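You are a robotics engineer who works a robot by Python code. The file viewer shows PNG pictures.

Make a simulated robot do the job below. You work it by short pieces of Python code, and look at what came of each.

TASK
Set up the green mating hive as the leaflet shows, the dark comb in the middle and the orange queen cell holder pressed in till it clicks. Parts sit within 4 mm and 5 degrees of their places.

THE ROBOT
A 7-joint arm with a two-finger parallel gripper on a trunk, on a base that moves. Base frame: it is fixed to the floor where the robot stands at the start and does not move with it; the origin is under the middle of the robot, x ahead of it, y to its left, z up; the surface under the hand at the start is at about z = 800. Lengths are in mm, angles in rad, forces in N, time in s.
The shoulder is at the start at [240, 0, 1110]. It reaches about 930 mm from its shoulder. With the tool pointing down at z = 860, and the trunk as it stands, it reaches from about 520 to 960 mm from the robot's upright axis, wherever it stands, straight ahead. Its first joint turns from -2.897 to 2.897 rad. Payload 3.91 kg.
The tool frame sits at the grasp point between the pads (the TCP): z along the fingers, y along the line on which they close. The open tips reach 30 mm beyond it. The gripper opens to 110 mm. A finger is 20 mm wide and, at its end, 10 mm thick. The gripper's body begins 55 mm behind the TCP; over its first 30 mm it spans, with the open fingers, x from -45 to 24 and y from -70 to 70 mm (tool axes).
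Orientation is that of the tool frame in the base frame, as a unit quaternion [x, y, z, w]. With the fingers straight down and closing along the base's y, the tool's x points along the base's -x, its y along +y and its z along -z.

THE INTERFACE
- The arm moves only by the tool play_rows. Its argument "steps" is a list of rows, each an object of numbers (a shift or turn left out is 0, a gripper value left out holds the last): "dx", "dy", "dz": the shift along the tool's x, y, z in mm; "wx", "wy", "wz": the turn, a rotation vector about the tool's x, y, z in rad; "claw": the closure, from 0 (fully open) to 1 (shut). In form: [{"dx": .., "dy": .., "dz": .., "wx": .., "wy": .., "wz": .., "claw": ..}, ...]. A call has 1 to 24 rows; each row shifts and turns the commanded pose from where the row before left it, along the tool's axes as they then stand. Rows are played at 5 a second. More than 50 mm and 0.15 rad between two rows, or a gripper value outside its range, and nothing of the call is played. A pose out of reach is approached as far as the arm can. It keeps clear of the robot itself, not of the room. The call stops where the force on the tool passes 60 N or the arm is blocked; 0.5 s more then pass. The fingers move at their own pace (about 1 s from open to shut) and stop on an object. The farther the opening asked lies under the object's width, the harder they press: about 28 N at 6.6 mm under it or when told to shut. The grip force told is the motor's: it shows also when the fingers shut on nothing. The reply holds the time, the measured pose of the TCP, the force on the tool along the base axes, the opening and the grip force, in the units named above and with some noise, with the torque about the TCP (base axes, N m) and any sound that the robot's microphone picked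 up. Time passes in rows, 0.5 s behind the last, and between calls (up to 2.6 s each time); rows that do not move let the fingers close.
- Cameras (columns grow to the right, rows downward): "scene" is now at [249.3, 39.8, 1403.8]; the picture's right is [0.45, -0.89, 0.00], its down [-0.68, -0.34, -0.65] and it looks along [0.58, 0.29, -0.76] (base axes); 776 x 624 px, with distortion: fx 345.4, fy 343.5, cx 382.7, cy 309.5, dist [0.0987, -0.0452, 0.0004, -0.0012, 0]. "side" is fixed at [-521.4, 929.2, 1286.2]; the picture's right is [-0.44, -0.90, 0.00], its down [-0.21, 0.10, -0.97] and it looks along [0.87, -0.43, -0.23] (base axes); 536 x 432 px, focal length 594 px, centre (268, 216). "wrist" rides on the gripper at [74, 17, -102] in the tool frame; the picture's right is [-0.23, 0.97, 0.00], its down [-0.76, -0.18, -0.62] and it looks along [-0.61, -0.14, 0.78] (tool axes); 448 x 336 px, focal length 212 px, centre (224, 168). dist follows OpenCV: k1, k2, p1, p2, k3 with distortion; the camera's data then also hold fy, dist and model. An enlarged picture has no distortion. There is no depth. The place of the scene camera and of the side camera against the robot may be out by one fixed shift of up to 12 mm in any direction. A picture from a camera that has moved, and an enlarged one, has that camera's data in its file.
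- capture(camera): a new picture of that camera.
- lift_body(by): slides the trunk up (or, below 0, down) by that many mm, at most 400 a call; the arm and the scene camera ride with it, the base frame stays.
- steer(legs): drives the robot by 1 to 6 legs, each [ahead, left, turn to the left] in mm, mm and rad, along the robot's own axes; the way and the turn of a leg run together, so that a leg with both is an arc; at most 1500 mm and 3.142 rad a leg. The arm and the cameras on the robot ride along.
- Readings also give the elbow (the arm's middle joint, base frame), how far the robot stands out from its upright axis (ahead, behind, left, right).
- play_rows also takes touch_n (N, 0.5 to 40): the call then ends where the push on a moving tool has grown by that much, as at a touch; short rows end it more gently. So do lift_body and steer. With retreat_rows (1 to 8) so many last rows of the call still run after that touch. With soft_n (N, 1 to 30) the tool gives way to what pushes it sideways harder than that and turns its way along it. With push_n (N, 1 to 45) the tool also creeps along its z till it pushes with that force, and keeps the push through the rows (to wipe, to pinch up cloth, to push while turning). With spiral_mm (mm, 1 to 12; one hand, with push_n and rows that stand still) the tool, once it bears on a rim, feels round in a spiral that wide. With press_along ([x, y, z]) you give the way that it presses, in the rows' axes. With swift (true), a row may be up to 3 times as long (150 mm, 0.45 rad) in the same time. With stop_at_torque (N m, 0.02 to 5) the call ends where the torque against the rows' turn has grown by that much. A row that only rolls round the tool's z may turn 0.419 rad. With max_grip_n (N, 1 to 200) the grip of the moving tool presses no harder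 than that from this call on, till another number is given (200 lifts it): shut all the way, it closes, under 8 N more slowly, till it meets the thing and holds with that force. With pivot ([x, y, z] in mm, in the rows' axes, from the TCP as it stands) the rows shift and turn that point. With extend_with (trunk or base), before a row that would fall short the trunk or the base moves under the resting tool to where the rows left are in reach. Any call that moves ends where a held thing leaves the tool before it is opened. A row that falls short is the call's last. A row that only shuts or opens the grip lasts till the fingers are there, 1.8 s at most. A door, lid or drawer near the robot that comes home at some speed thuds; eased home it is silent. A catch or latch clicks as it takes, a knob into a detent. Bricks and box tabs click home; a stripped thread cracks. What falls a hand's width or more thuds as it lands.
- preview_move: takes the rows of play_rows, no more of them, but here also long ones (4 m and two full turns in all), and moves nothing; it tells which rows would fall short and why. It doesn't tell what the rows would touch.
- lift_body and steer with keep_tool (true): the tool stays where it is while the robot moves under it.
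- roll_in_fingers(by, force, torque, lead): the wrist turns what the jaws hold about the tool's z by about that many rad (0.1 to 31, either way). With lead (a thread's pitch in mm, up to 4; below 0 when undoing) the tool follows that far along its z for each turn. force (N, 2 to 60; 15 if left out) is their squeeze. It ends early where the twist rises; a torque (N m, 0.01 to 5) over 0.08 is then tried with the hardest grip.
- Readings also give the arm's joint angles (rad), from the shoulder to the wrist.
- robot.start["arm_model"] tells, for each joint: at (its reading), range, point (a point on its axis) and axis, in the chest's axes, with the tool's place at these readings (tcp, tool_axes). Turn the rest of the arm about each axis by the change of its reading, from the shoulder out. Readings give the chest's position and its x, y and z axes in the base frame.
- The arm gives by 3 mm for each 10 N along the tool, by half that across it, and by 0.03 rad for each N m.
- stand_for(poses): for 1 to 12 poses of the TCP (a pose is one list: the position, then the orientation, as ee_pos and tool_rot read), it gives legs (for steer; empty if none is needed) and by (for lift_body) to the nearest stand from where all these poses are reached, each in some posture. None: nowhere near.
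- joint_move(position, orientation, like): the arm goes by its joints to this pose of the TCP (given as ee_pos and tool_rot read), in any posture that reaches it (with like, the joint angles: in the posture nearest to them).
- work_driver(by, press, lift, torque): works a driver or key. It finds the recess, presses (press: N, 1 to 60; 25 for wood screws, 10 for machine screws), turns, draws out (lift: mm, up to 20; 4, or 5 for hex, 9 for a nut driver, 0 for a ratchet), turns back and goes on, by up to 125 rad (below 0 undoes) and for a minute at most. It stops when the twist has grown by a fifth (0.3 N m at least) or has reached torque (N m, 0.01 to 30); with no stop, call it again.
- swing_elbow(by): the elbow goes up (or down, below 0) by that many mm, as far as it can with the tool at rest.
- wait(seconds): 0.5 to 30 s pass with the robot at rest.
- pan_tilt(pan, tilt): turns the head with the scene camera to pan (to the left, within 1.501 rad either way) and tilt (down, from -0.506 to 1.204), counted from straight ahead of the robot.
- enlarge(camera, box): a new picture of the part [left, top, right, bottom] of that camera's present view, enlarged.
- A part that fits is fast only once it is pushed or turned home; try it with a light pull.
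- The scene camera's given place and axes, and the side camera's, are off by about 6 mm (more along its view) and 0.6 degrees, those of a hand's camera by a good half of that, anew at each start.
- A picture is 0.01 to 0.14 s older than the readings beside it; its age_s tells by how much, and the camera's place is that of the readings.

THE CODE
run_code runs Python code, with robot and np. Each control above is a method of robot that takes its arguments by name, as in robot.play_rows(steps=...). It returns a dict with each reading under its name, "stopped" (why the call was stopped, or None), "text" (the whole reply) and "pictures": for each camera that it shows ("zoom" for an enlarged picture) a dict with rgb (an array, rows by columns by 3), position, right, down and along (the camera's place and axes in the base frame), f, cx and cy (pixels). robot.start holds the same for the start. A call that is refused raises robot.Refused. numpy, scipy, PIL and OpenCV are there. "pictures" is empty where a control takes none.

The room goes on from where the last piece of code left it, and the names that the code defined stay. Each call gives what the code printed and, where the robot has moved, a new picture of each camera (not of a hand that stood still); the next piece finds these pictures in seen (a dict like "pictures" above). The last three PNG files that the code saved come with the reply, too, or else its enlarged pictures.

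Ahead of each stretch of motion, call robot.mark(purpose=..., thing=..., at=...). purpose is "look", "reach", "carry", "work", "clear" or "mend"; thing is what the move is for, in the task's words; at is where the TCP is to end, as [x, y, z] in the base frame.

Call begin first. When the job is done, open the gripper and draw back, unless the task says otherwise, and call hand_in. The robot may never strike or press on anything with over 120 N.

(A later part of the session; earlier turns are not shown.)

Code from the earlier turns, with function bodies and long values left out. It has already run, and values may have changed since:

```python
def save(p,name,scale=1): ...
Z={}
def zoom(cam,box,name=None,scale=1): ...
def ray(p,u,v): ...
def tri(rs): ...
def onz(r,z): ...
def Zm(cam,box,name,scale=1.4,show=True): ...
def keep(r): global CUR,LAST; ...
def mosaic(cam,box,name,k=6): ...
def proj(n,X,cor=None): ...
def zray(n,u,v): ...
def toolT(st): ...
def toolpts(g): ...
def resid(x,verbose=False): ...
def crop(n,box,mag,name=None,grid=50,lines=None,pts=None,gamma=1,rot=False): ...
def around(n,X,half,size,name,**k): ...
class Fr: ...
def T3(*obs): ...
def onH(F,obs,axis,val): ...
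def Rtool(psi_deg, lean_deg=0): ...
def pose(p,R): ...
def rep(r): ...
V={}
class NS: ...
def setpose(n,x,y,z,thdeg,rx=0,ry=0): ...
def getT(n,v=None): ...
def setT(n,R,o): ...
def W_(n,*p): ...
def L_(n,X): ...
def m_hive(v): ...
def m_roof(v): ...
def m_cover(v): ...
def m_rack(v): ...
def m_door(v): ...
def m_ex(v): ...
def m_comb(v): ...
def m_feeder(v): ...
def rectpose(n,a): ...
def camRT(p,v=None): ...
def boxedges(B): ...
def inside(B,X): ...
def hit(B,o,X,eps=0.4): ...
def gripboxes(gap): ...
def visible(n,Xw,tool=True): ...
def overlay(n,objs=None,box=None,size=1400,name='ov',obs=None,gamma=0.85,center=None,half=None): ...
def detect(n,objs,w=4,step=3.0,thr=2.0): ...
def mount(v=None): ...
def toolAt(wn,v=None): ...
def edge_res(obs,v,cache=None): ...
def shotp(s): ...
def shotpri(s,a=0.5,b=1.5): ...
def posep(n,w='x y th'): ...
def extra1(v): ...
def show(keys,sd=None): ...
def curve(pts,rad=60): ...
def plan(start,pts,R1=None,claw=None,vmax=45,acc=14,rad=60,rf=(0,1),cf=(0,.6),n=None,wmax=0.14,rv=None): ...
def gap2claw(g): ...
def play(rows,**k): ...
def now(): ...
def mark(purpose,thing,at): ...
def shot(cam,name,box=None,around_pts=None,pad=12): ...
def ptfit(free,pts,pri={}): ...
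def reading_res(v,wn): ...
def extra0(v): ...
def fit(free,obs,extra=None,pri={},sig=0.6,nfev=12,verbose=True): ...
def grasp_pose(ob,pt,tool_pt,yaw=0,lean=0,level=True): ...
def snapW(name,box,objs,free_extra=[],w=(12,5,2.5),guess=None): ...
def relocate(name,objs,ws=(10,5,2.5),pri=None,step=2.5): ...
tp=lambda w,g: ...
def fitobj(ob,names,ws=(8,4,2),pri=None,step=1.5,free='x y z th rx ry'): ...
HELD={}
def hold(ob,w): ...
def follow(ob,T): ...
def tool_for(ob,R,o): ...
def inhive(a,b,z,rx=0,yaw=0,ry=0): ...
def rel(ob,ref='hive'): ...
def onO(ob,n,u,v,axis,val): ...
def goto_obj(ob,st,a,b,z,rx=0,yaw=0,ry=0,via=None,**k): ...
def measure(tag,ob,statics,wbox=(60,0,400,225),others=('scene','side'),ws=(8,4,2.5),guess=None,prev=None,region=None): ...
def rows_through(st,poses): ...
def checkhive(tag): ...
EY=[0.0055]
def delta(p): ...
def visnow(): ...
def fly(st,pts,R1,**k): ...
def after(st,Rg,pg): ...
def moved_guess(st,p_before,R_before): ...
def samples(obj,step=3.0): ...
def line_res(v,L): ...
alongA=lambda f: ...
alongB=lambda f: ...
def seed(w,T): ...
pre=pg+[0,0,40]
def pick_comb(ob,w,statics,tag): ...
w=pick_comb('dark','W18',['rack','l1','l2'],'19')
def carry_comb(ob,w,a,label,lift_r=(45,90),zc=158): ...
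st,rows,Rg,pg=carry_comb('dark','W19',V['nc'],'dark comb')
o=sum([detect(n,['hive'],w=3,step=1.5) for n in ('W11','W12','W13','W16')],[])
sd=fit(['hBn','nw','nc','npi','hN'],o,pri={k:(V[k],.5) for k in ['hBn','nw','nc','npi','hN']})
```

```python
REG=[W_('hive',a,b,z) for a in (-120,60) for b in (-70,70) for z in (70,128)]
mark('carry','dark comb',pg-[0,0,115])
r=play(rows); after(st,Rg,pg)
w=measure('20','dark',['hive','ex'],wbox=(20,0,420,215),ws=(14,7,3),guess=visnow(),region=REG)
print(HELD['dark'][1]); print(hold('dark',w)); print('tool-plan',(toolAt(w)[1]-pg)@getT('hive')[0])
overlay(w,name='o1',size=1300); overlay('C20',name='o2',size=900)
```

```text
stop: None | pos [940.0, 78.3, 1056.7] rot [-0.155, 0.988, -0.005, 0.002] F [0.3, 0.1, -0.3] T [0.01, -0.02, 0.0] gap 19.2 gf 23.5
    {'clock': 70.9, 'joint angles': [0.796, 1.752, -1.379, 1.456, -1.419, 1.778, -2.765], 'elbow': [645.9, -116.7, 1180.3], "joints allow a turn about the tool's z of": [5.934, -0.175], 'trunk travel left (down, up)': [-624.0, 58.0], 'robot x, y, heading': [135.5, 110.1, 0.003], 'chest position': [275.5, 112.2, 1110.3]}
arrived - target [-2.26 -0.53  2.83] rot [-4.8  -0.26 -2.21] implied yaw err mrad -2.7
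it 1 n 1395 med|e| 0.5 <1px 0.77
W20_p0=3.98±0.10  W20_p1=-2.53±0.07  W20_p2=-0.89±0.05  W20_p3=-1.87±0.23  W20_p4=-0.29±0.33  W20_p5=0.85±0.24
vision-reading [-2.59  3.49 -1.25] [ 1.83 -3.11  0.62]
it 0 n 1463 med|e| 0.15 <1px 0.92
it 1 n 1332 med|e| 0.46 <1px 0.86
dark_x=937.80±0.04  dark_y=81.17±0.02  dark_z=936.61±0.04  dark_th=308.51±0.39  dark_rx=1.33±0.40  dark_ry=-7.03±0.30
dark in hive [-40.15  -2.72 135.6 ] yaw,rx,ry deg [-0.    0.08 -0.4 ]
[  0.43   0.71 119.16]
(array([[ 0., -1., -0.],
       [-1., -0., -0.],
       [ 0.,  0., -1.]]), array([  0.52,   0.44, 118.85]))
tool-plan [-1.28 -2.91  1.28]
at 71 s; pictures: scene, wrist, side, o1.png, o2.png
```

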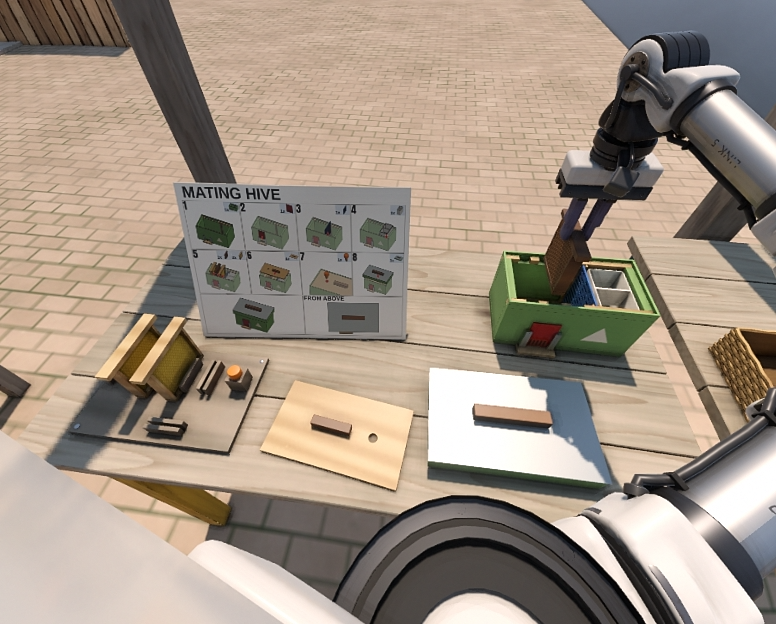

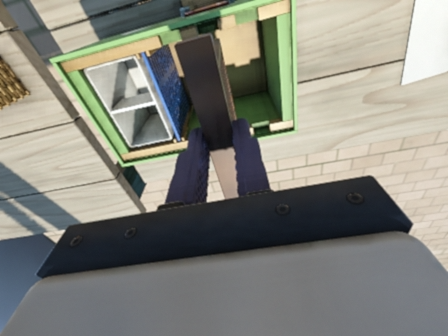

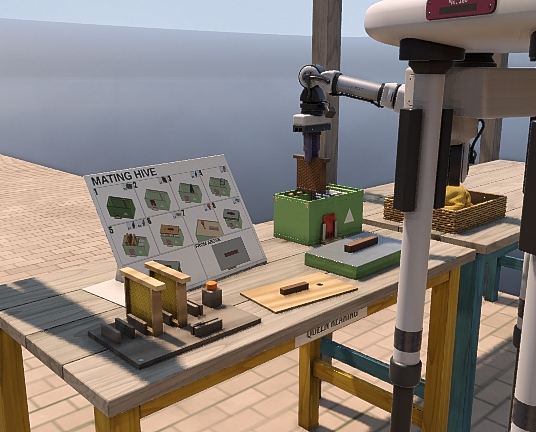

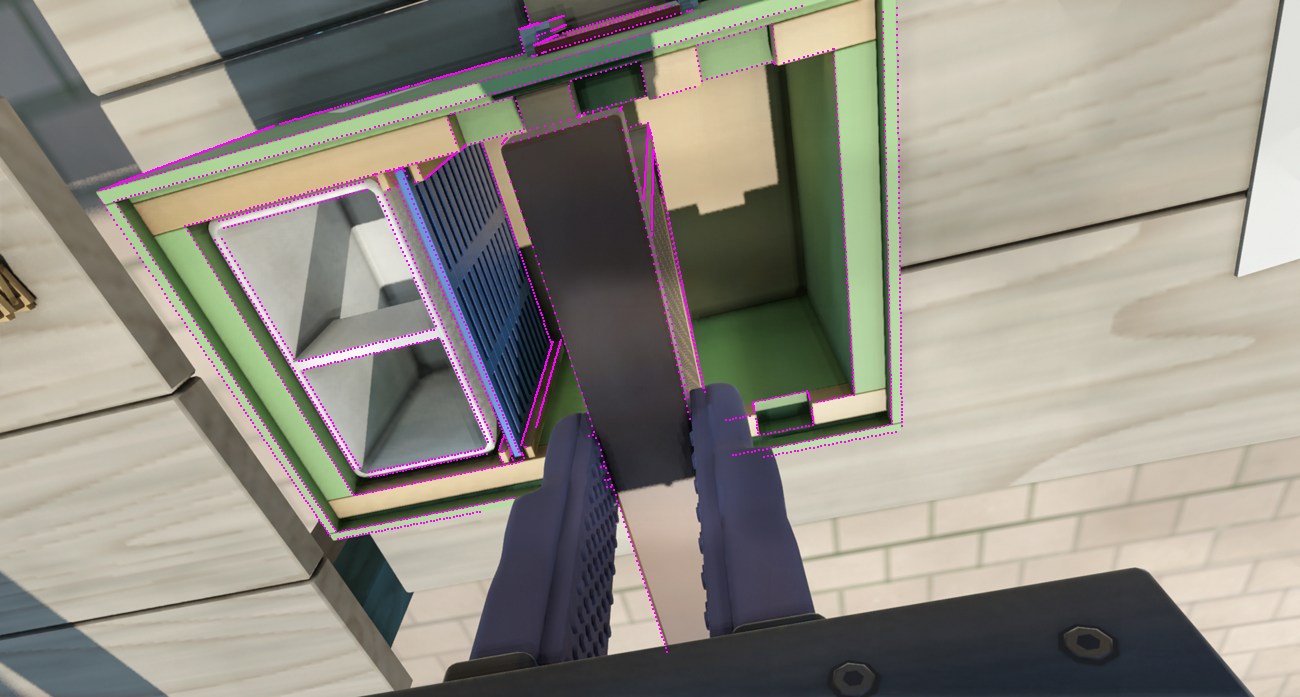

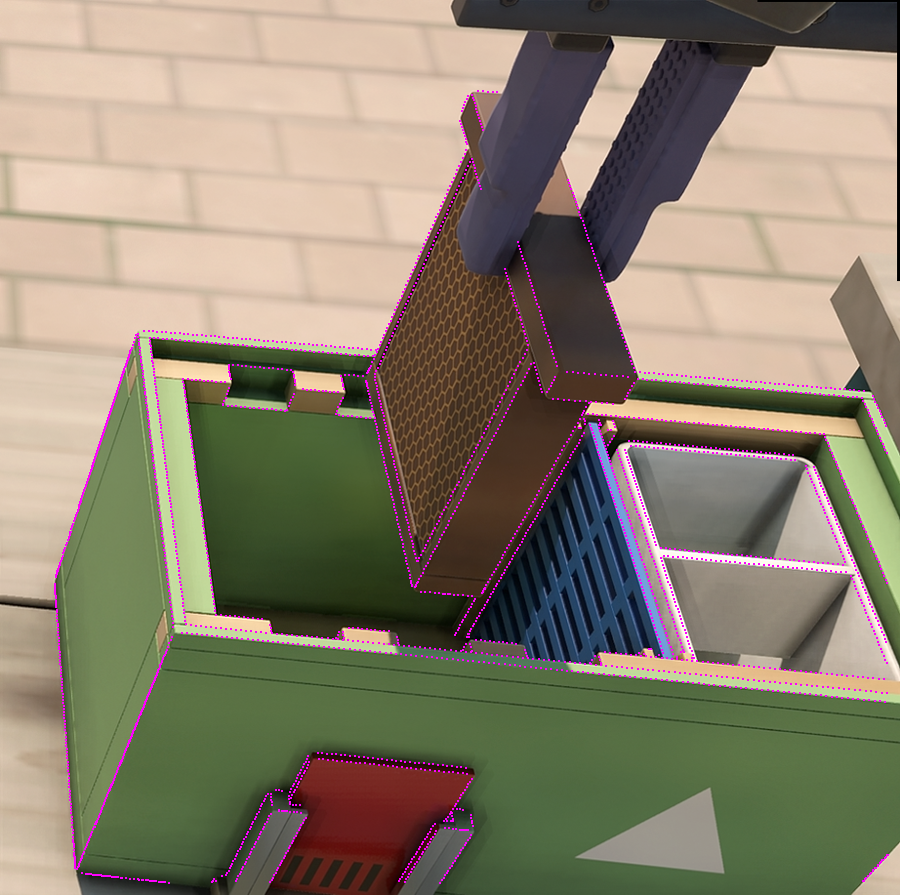

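```python
def barrel(ob,a):
    e=[L_('hive',W_(ob,0,s*V['mB'],V['mU']))-[a,s*V['mB'],V['hN']] for s in (-1,1)]
    print('bar ends (front, back) minus seat',e[0],e[1]); return e
def lower_comb(ob,w,a,tag,statics):
    st=toolAt(w)
    Rg,pg=tool_for(ob,*inhive(a,0,125-V['mU']))
    rows,Pp=plan(st,[pg+[0,0,85],pg],Rg,vmax=22,acc=7,rad=14,rf=(0,.5))
    r=play(rows)
    w=measure(tag,ob,statics,wbox=(20,0,420,215),ws=(10,6,3),guess=(Rg,pg),region=REG)
    print(HELD[ob][1],hold(ob,w)[1]); barrel(ob,a)
    overlay(w,name='o1',size=1300); return w
w=lower_comb('dark','W20',V['nc'],'21',['hive','ex'])
```

```text
stop: None | pos [942.7, 78.5, 955.1] rot [-0.154, 0.988, 0.001, 0.001] F [-0.2, -0.2, -0.7] T [0.01, 0.0, 0.03] gap 19.2 gf 23.9
    {'clock': 72.9, 'joint angles': [0.817, 1.62, -1.496, 1.522, -1.527, 1.646, -2.749], 'elbow': [645.6, -127.2, 1131.4], "joints allow a turn about the tool's z of": [5.76, -0.175], 'trunk travel left (down, up)': [-624.0, 58.0], 'robot x, y, heading': [135.5, 110.1, 0.003], 'chest position': [275.5, 112.2, 1110.3]}
it 1 n 982 med|e| 0.48 <1px 0.71
W21_p0=3.97±0.04  W21_p1=-2.86±0.03  W21_p2=-1.64±0.02  W21_p3=-0.42±0.16  W21_p4=0.70±0.21  W21_p5=0.64±0.16
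vision-reading [-2.87  3.07 -0.79] [-1.86 -1.62  3.12]
it 1 n 1460 med|e| 0.16 <1px 0.92
it 1 n 738 med|e| 0.46 <1px 0.86
dark_x=939.31±0.09  dark_y=81.93±0.04  dark_z=835.28±0.06  dark_th=308.12±0.47  dark_rx=-4.72±0.88  dark_ry=3.53±0.45
dark in hive [-40.42  -1.06  34.27] yaw,rx,ry deg [-0.03 -0.27  0.2 ]
[  0.52   0.44 118.85] [  0.77   0.58 119.03]
bar ends (front, back) minus seat [-0.56 -0.63 15.4 ] [-0.5  -0.63 14.8 ]
at 73 s; pictures: scene, wrist, side, o1.png
```

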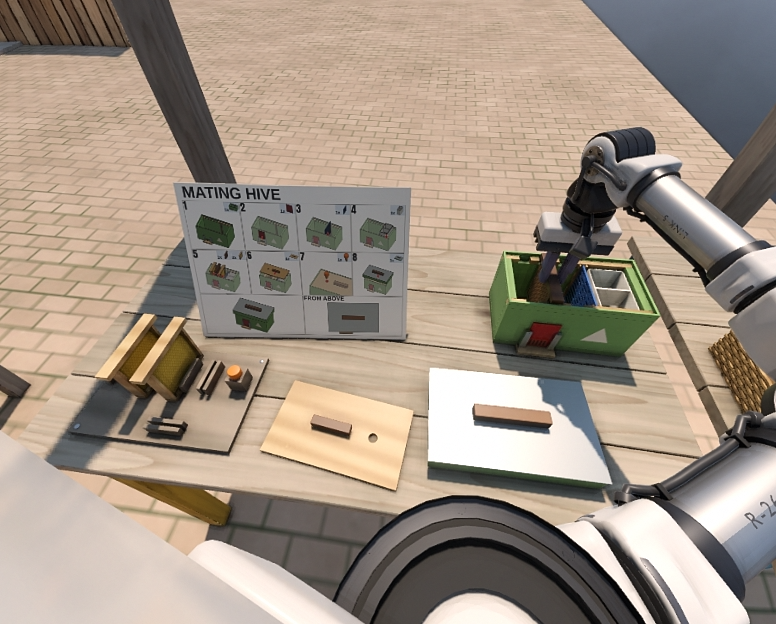

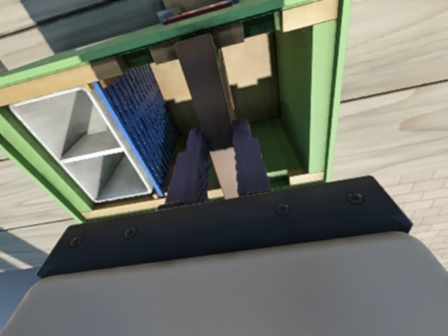

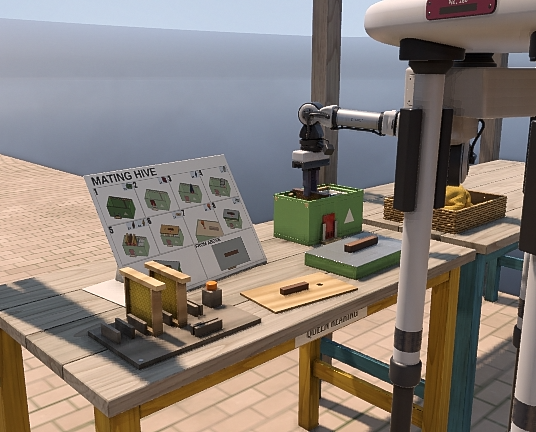

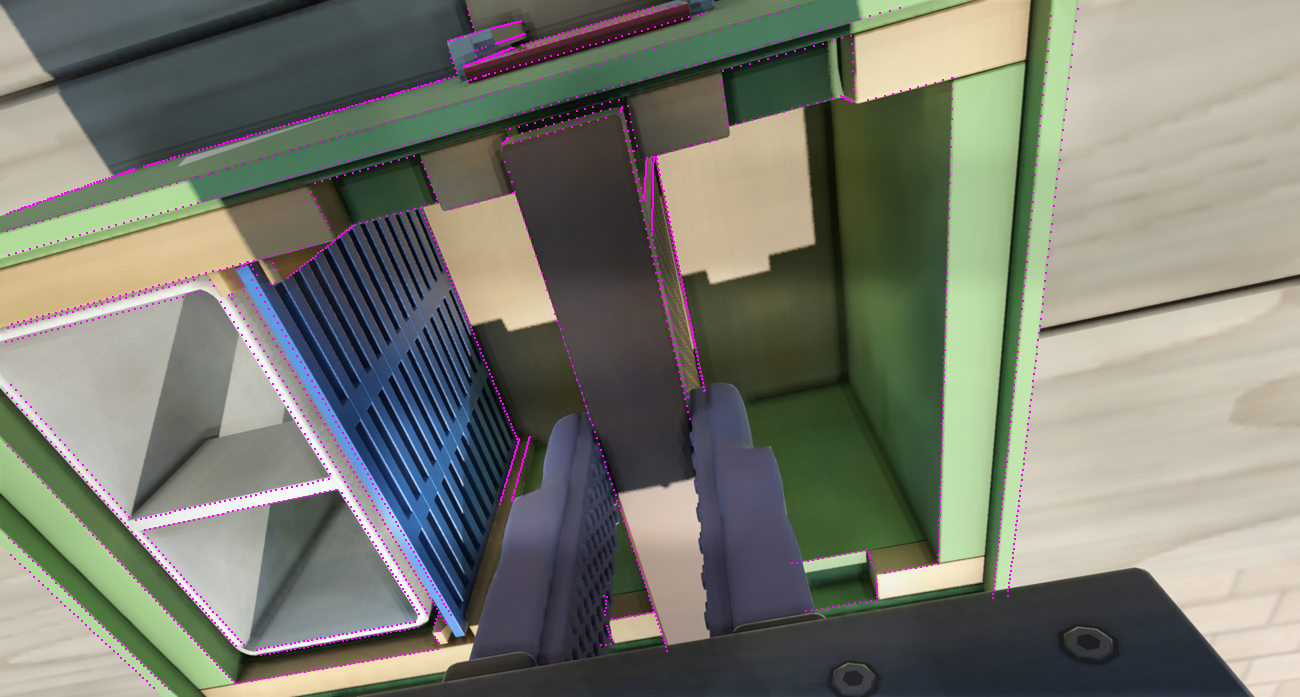

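```python
def seat_comb(ob,w,a,tag,statics):
    st=toolAt(w); e=np.mean(barrel(ob,a),0); Rh=getT('hive')[0]
    ds=[(.7,1.5),(1,3.8),(1,7),(1,10.5),(1,13.3),(1,e[2]+0.9)]
    poses=[(st[0],st[1]+Rh@np.array([-e[0]*k,-e[1]*k,-d])) for k,d in ds]
    p_before=now()[1]
    r=play(rows_through(st,poses),touch_n=4)
    g=(st[0],st[1]+now()[1]-p_before)
    w=measure(tag,ob,statics,wbox=(20,0,420,215),ws=(10,6,3),guess=g,region=REG,others=('scene',))
    print('tool in hive',L_('hive',toolAt(w)[1])); barrel(ob,a)
    follow(ob,toolAt(w)); print('by the hand:'); barrel(ob,a)
    overlay(w,name='o1',size=1300); return w
w=seat_comb('dark','W21',V['nc'],'22',['hive','ex'])
```

```text
bar ends (front, back) minus seat [-0.56 -0.63 15.4 ] [-0.5  -0.63 14.8 ]
stop: stopped in row 6: the force on the tool changed by as much as was asked; the commanded pose now lies on the row's line, as far along as the tool got | pos [944.2, 79.6, 947.1] rot [-0.155, 0.988, -0.001, 0.004] F [-2.2, 0.7, 0.8] T [-0.01, 0.0, -0.02] gap 19.2 gf 23.7
    {'clock': 74.5, 'joint angles': [0.82, 1.609, -1.506, 1.524, -1.539, 1.63, -2.749], 'elbow': [647.6, -129.1, 1125.6], "joints allow a turn about the tool's z of": [5.76, -0.175], 'trunk travel left (down, up)': [-625.0, 57.0], 'robot x, y, heading': [135.5, 110.1, 0.003], 'chest position': [275.4, 112.2, 1110.2], 'stopped in row 6': "the force on the tool changed by as much as was asked; the commanded pose now lies on the row's line, as far along as the tool got"}
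it 2 n 735 med|e| 0.52 <1px 0.68
W22_p0=5.67±0.06  W22_p1=-3.80±0.04  W22_p2=-1.11±0.03  W22_p3=-4.03±0.19  W22_p4=-11.14±0.26  W22_p5=-5.77±0.24
vision-reading [-2.92  3.02 -1.48] [-9.65 -6.49 -1.07]
it 0 n 1475 med|e| 0.15 <1px 0.93
it 1 n 341 med|e| 0.43 <1px 0.81
dark_x=945.39±0.12  dark_y=82.45±0.05  dark_z=827.49±0.09  dark_th=304.21±0.66  dark_rx=39.12±1.26  dark_ry=-12.82±0.52
dark in hive [-39.07   4.89  26.49] yaw,rx,ry deg [-0.25  2.24 -0.73]
tool in hive [-40.48   1.03 144.62]
bar ends (front, back) minus seat [-0.96  1.38  4.77] [-0.41  1.28  9.71]
by the hand:
bar ends (front, back) minus seat [-0.88  1.29  6.24] [-0.54  1.29  6.6 ]
at 75 s; pictures: scene, wrist, side, o1.png
```

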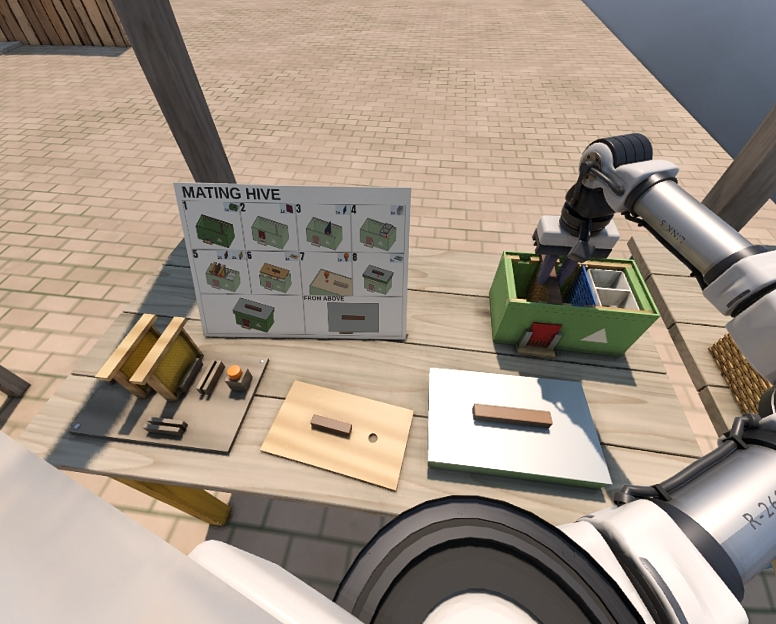

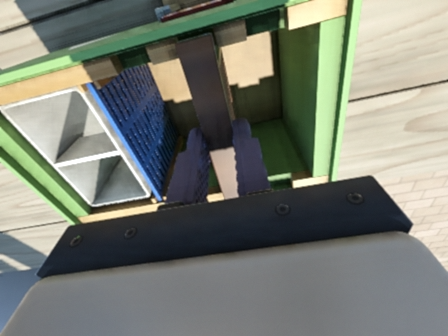

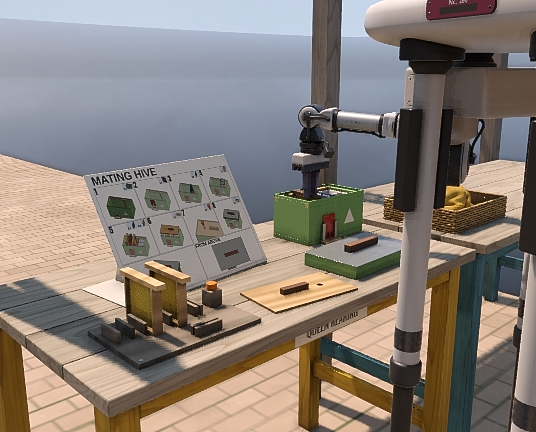

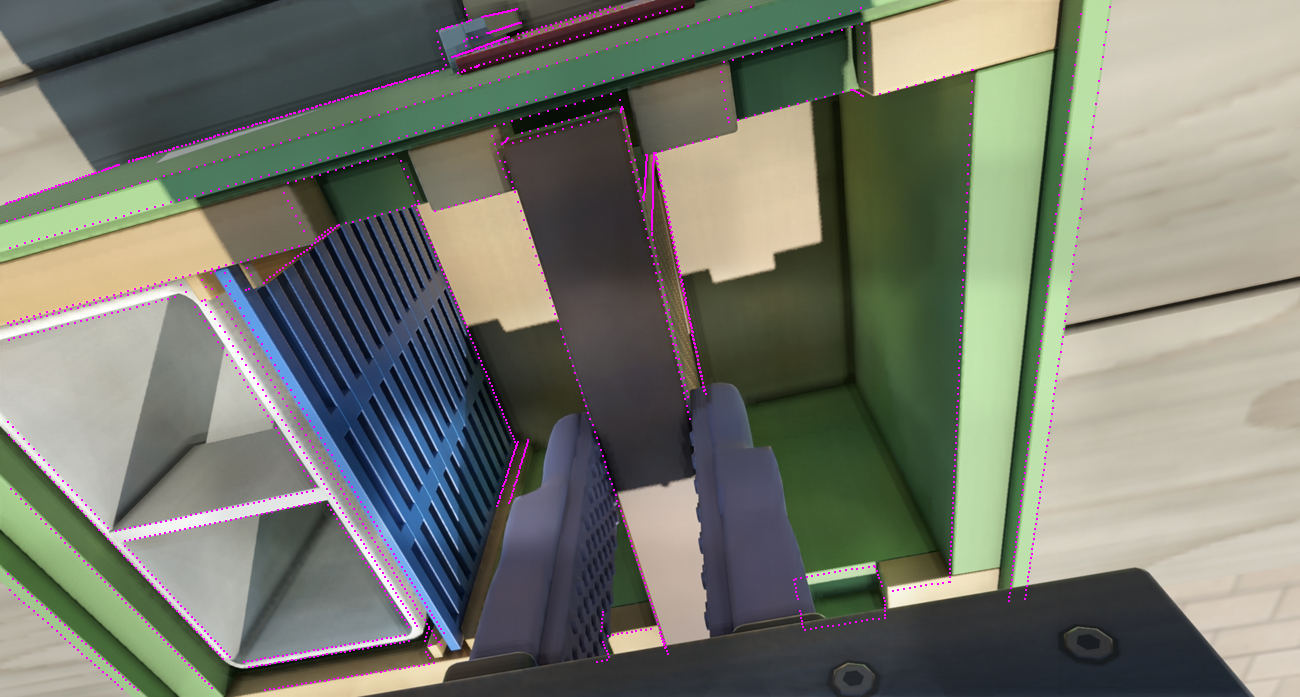

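```python
def refit_w(w,statics,T,ws=(12,8,5,3)):
    seed(w,T); pr={k:(V.get(k,0),2.0 if i<3 else 1.5) for i,k in enumerate(shotp(w))}
    return relocate(w,statics,ws=ws,pri=pr,step=1.5)
T=(toolAt('W21')[0]@toolT(Z['W21']['st'])[0].T@now()[0],toolAt('W21')[1]+now()[1]-Z['W21']['st']['ee_pos'])
refit_w('W22',['hive'],T)
shot('side','S22',around_pts=[W_('dark',a,b,z) for a in (-10,10) for b in (-63,63) for z in (70,110)],pad=6)
follow('dark',toolAt('W22')); V['dark_rx']+=25
fitobj('dark',['W22','C22','S22'],ws=(6,3,2)); rel('dark'); barrel('dark',V['nc']); print('tool in hive',L_('hive',toolAt('W22')[1]))
overlay('W22',name='o1',size=1300); overlay('C22',['hive','dark'],center=W_('hive',-40,0,120),half=(220,230),name='o2',size=1000,gamma=.6); overlay('S22',['hive','dark'],name='o3',size=1000,gamma=.6)
```

```text
it 1 n 1329 med|e| 0.41 <1px 0.76
W22_p0=2.70±0.04  W22_p1=-2.62±0.03  W22_p2=-2.03±0.02  W22_p3=-1.69±0.16  W22_p4=-0.34±0.19  W22_p5=1.43±0.16
vision-reading [-2.69  1.51 -0.23] [ 3.02 -3.08  0.17]
it 2 n 499 med|e| 0.56 <1px 0.73
dark_x=944.76±0.16  dark_y=82.43±0.06  dark_z=828.22±0.08  dark_th=309.50±0.62  dark_rx=59.48±1.53  dark_ry=1.15±0.58
dark in hive [-39.24   4.29  27.21] yaw,rx,ry deg [0.05 3.41 0.07]
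bar ends (front, back) minus seat [ 0.5  -1.02  4.13] [ 0.38 -1.24 11.63]
tool in hive [-38.97   0.79 145.87]
at 75 s; pictures: o1.png, o2.png, o3.png
```

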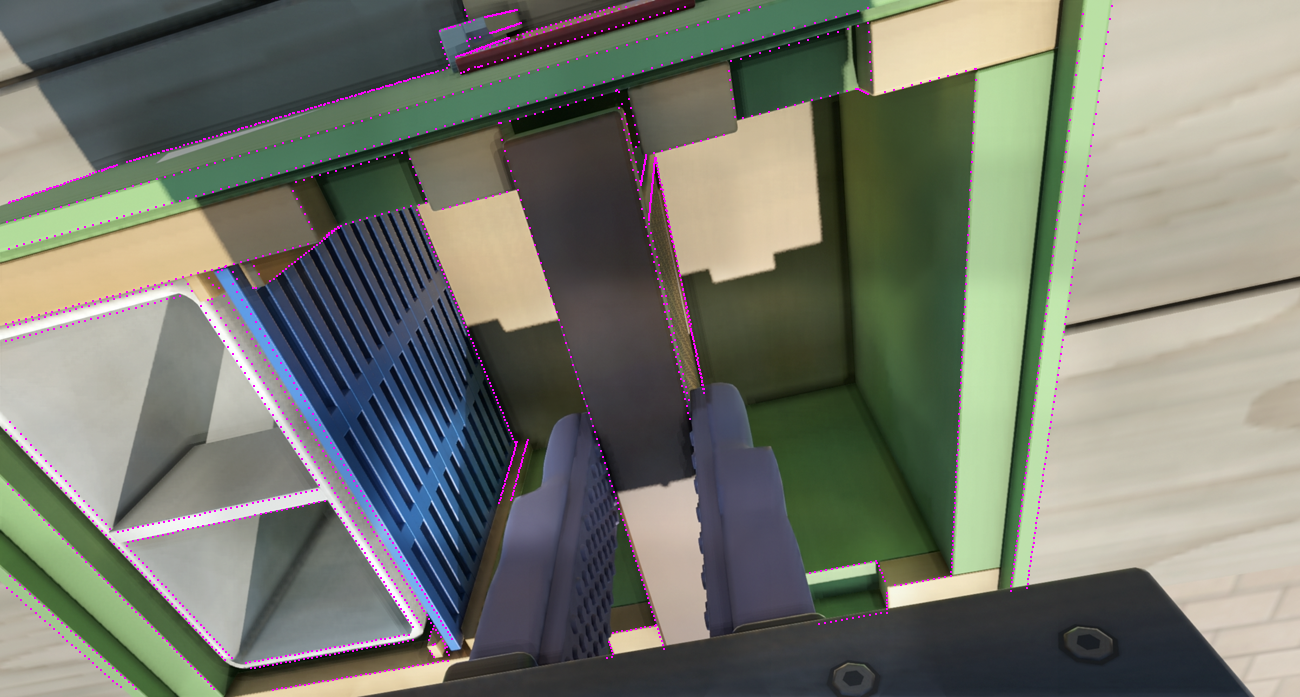

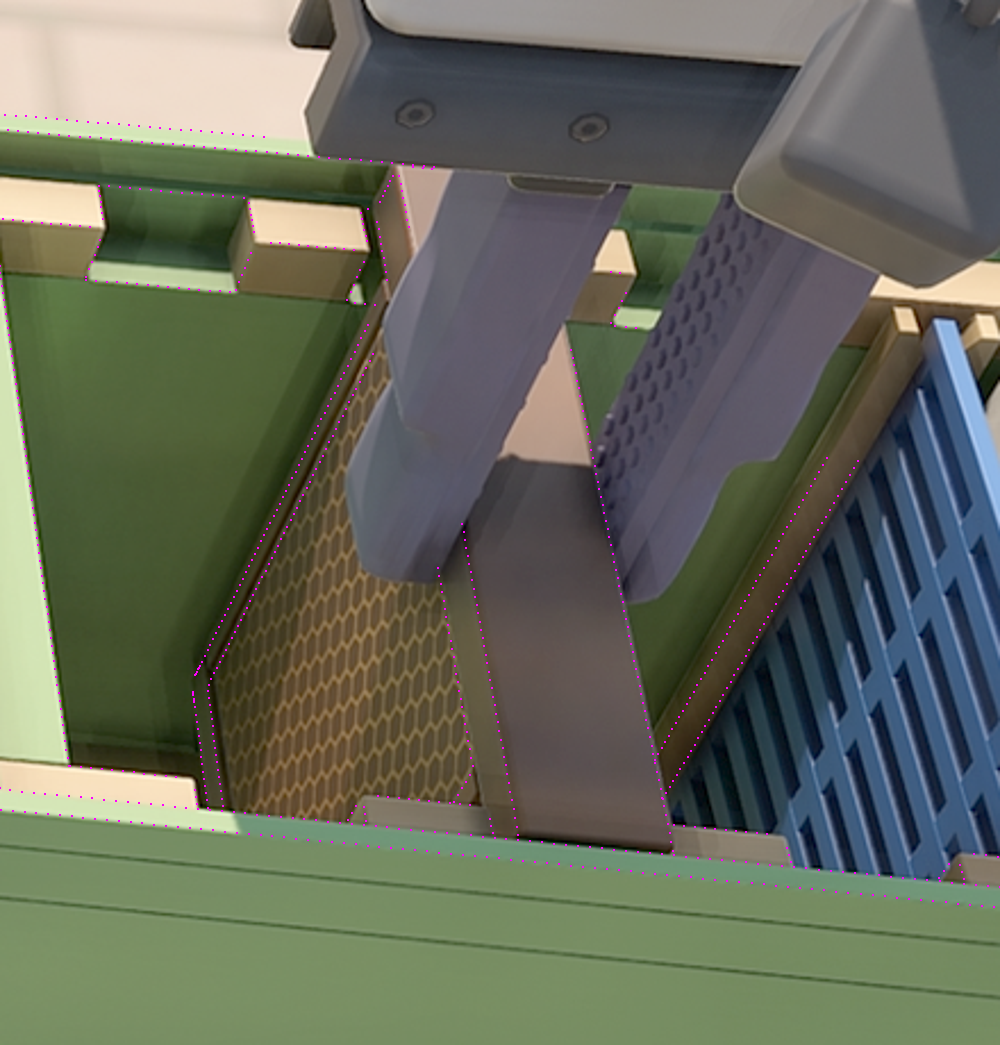

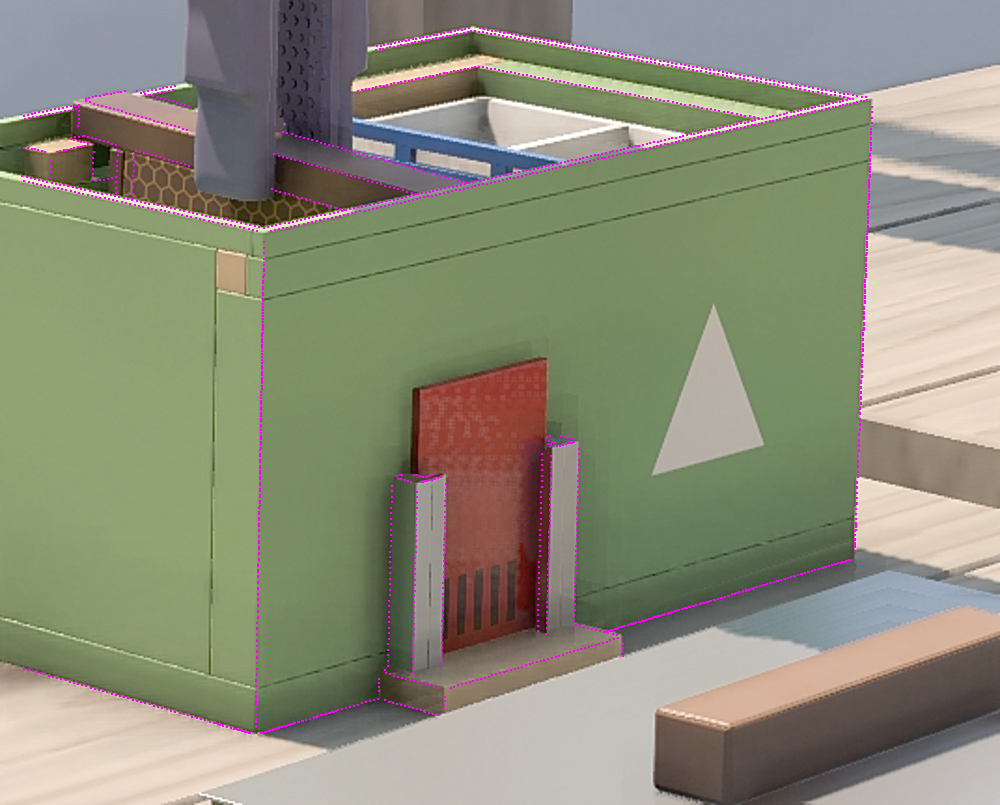

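```python
around('W22',W_('hive',V['nc'],-60,120),(170,110),1200,'o1',gamma=.5)
around('C22',W_('hive',V['nc'],58,120),(80,60),1100,'o2',gamma=.6)
around('S22',W_('hive',V['nc'],45,122),(70,45),1200,'o3',gamma=.6)
```

```text
at 75 s; pictures: o1.png, o2.png, o3.png
```

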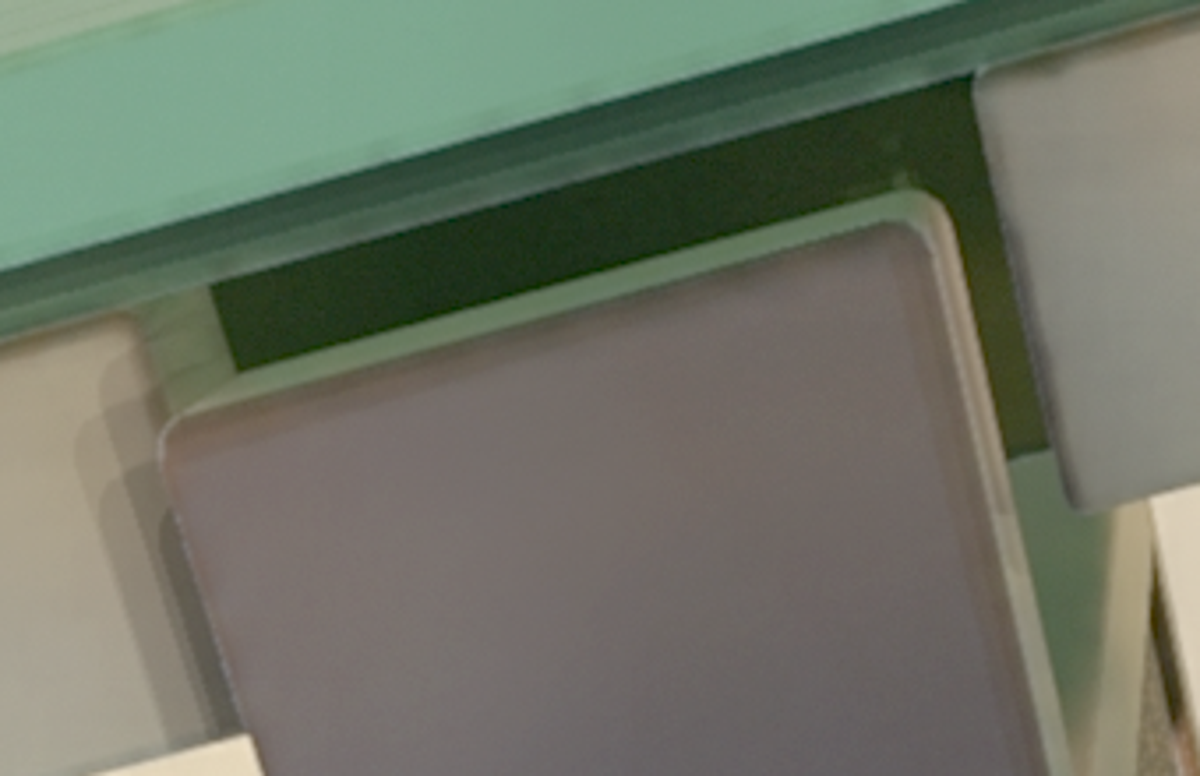

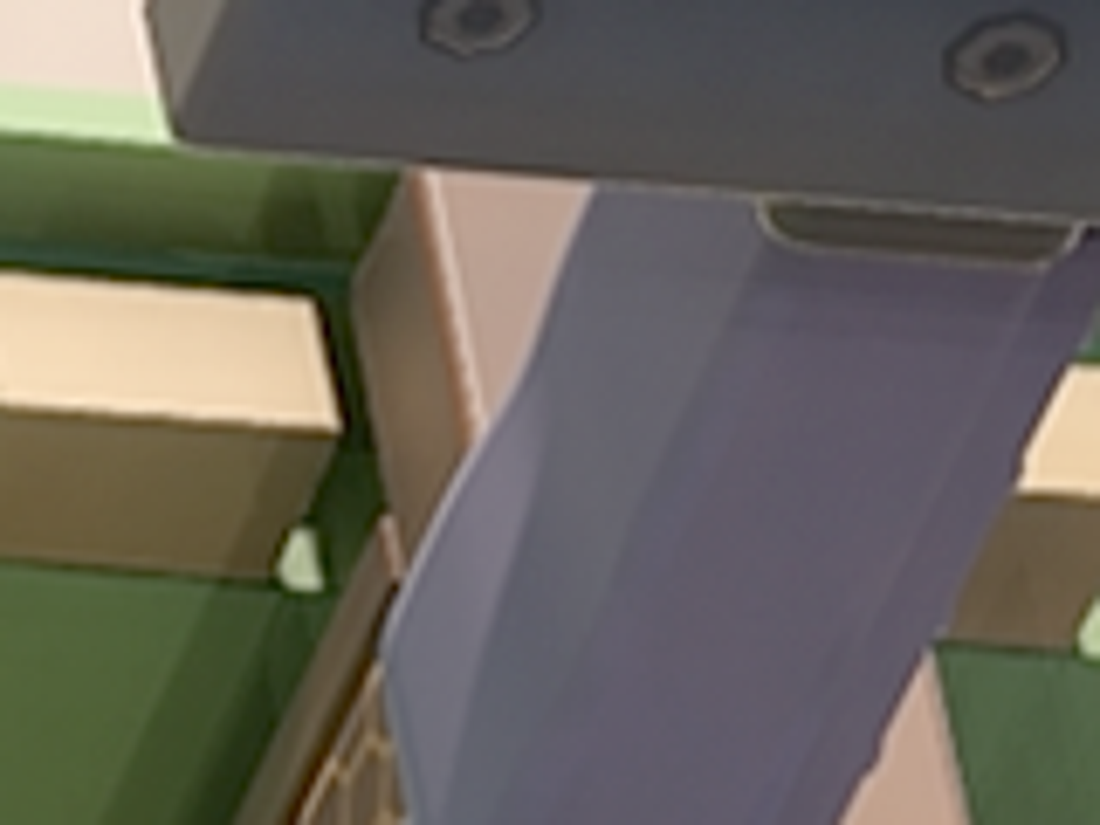

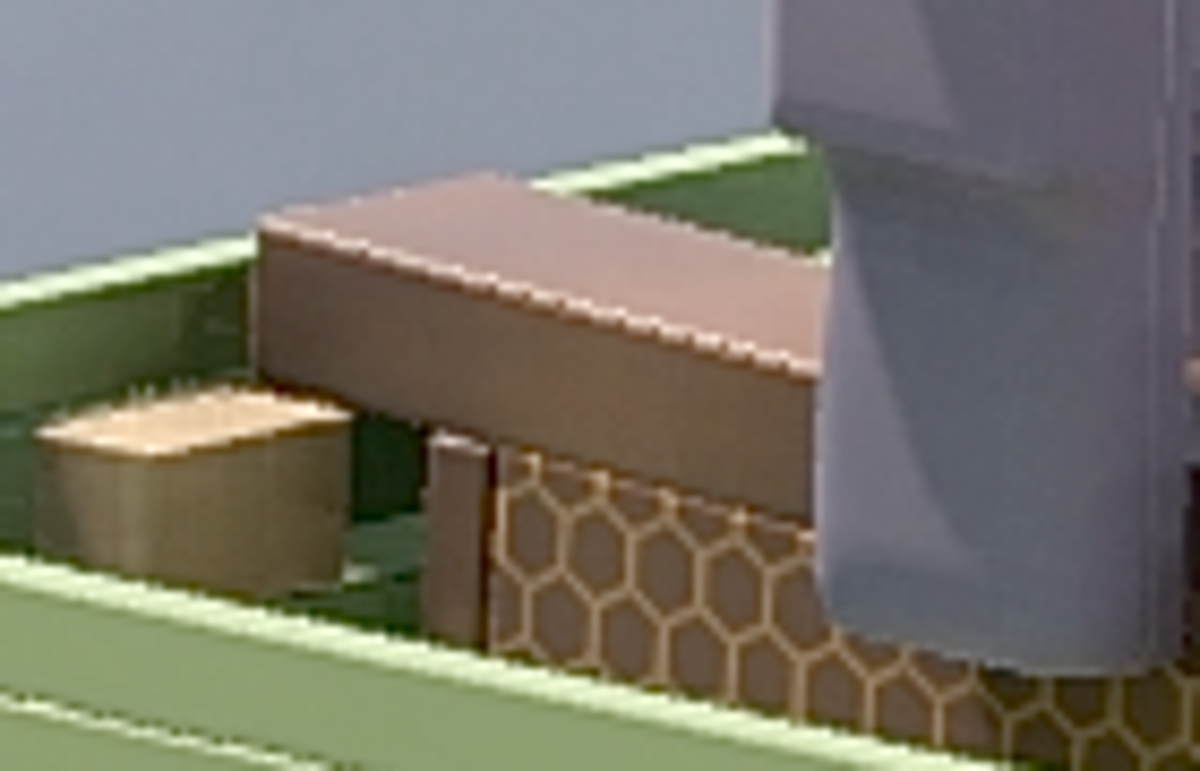

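```python
X,e=T3(('o2',355,283),('o3',254,377)); print('back bottom-left corner',L_('hive',X),e)
print('back top-left (a known)',onO('hive','o3',258,222,0,V['nc']+0.5-V['mW']))
for z in (114.5,115.5): print('front bottom edge',[onO('hive','o1',*uv,2,z) for uv in ((260,366),(880,193))])
print('front top edge',[onO('hive','o1',*uv,2,124) for uv in ((220,403),(880,224))])
print('wall edge',[onO('hive','o1',*uv,2,V['hL']) for uv in ((215,282),(968,74))])
print('bar left top edge',onO('hive','o1',1005,560,2,124.5),'right',onO('hive','o1',215,640,2,124.5))
```

```text
back bottom-left corner [-48.39  64.87 121.15] 0.1472720277305784
back top-left (a known) [-48.78  64.13 130.34]
front bottom edge [array([-30.31, -61.87, 114.5 ]), array([-47.13, -61.92, 114.5 ])]
front bottom edge [array([-30.51, -61.98, 115.5 ]), array([-47.2 , -62.03, 115.5 ])]
front top edge [array([-31.  , -62.37, 124.  ]), array([-47.69, -62.33, 124.  ])]
wall edge [array([-31.09, -64.47, 120.59]), array([-50.32, -64.45, 120.59])]
bar left top edge [-48.84 -54.82 124.5 ] right [-29.12 -57.57 124.5 ]
at 75 s; pictures: none, as the robot has not moved
```

```python
def barpose(a,b,zb,rx):
    R,o=inhive(a,b,zb,rx=rx); return R,o-R@np.array([0,0,V['mU']])
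setT('dark',*barpose(V['nc']+0.6,1.45,118.0,2.9)); hold('dark','W22'); st=toolAt('W22')
seq=[(0.1,0.3,118.4,2.9),(0,-0.3,118.3,2.7),(0,-0.3,117,2.2),(0,-0.2,115,1.5),(0,-0.2,113,0.8),(0,-0.2,111.2,0.2),(0,-0.2,109.7,0)]
poses=[tool_for('dark',*barpose(V['nc']+da,b,z,rx)) for da,b,z,rx in seq]
mark('mend','dark comb',poses[-1][1])
p_before=now()[1]; R_before=now()[0]
r=play(rows_through(st,poses),touch_n=6)
g=(now()[0]@R_before.T@st[0],st[1]+now()[1]-p_before)
shot('wrist','W23',[20,0,420,215]); follow('dark',g); refit_w('W23',['hive'],g); follow('dark',toolAt('W23')); barrel('dark',V['nc'])
shot('side','S23',around_pts=[W_('hive',V['nc'],b,z) for b in (-63,63) for z in (100,135)],pad=8)
around('W23',W_('hive',V['nc'],-60,120),(170,110),900,'o1',gamma=.5)
overlay('S23',['hive','dark'],name='o3',size=1100,gamma=.6)
```

```text
stop: None | pos [943.9, 78.0, 939.4] rot [-0.156, 0.988, -0.005, -0.022] F [-0.1, 0.7, 3.2] T [0.1, -0.14, 0.06] gap 19.2 gf 23.8
    {'clock': 76.2, 'joint angles': [0.791, 1.607, -1.525, 1.48, -1.522, 1.662, -2.763], 'elbow': [654.8, -119.7, 1122.1], "joints allow a turn about the tool's z of": [5.76, -0.175], 'trunk travel left (down, up)': [-625.0, 57.0], 'robot x, y, heading': [135.4, 110.1, 0.003], 'chest position': [275.0, 112.2, 1110.5]}
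it 1 n 1135 med|e| 0.29 <1px 0.8
W23_p0=2.13±0.05  W23_p1=-1.38±0.04  W23_p2=-1.42±0.05  W23_p3=-1.24±0.17  W23_p4=2.64±0.31  W23_p5=2.47±0.24
vision-reading [-2.29  2.41  0.11] [ 5.45 -2.12 -1.34]
bar ends (front, back) minus seat [ 1.26 -0.14  0.35] [ 1.2  -0.14  0.08]
at 76 s; pictures: scene, wrist, side, o1.png, o3.png
```

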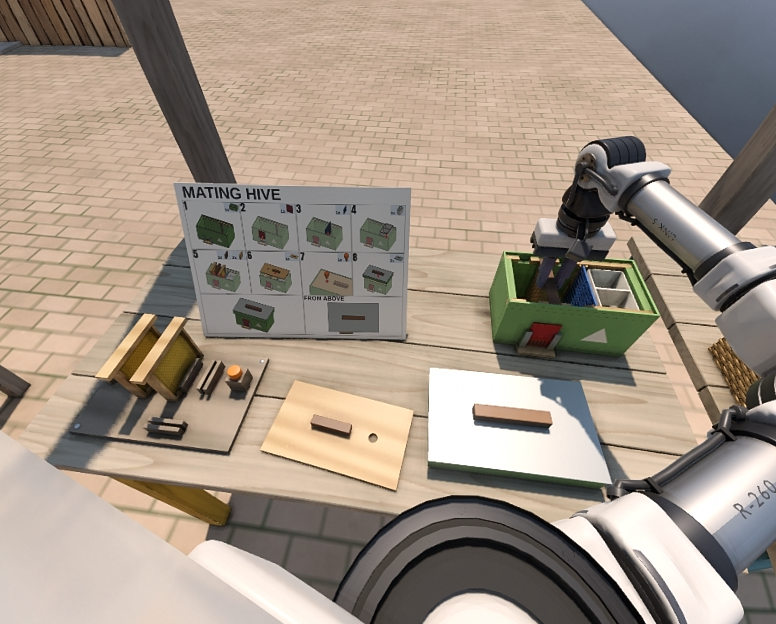

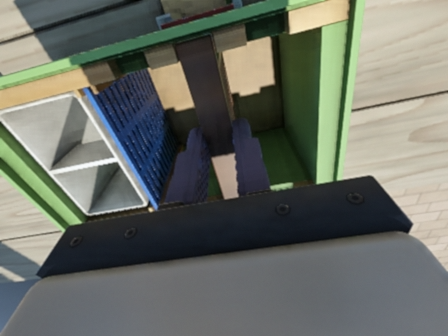

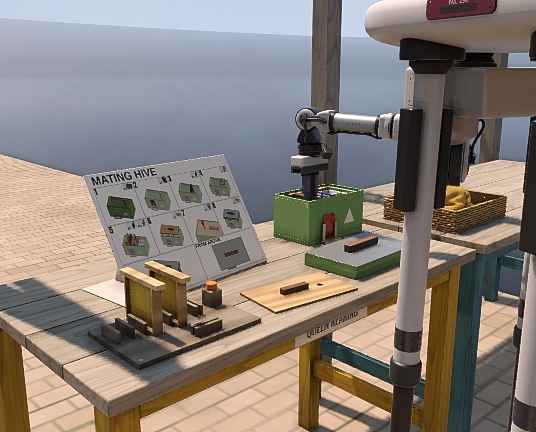

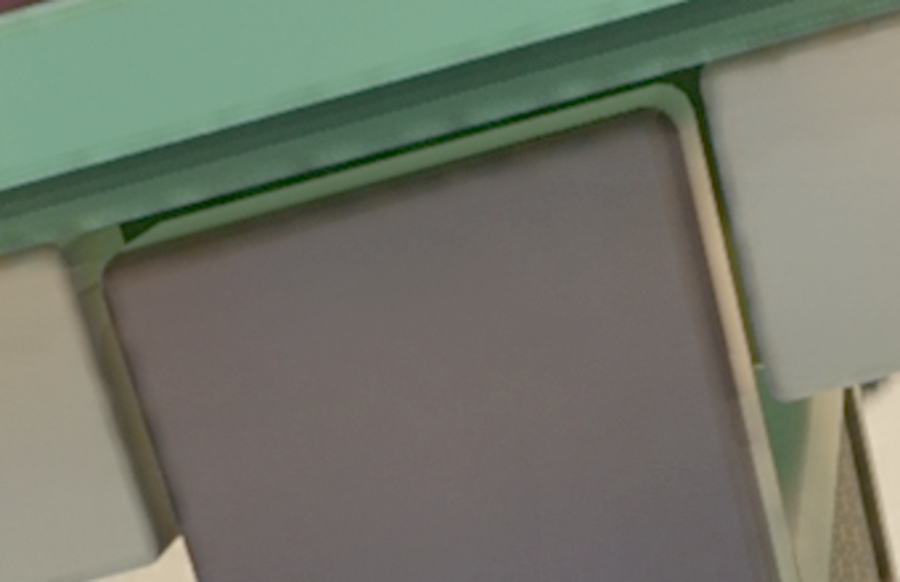

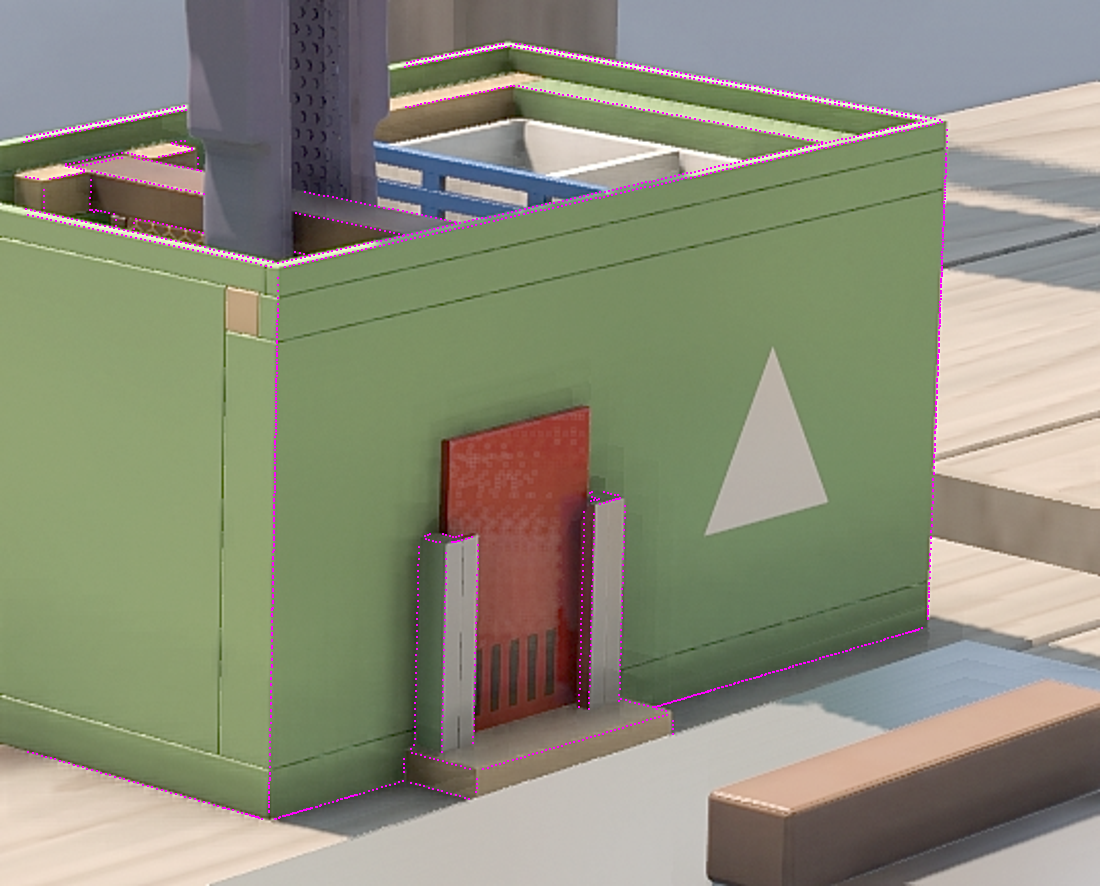

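```python
st=toolAt('W23'); setT('dark',*barpose(V['nc']+0.4,-0.1,V['hN'],0)); HELD.pop('dark')
mark('clear','dark comb',st[1]+[0,0,45])
rows,Pp=plan(st,[st[1]+[0,0,45]],vmax=25,acc=12)
r=play([{'claw':gap2claw(30)}]+rows)
around('W21',W_('hive',V['nc'],-60,125),(170,110),1200,'o1',gamma=.5)
around('S21',W_('hive',V['nc'],0,128),(130,55),1500,'o3',gamma=.6)
print(L_('hive',toolAt('W21')[1]),L_('hive',camRT(Z['W21'])[1]))
```

```text
stop: None | pos [943.9, 79.0, 982.6] rot [-0.156, 0.987, -0.006, -0.026] F [-0.4, -0.6, 0.4] T [0.01, 0.03, -0.01] gap 30.2 gf 0.0
    {'clock': 78.5, 'joint angles': [0.778, 1.667, -1.48, 1.454, -1.47, 1.723, -2.77], 'elbow': [653.5, -116.3, 1151.2], "joints allow a turn about the tool's z of": [5.934, -0.175], 'trunk travel left (down, up)': [-625.0, 57.0], 'robot x, y, heading': [135.5, 110.1, 0.003], 'chest position': [275.4, 112.2, 1110.3]}
[-39.92  -0.67 153.3 ] [-58.47 -77.05 258.24]
at 78 s; pictures: scene, wrist, side, o1.png, o3.png
```

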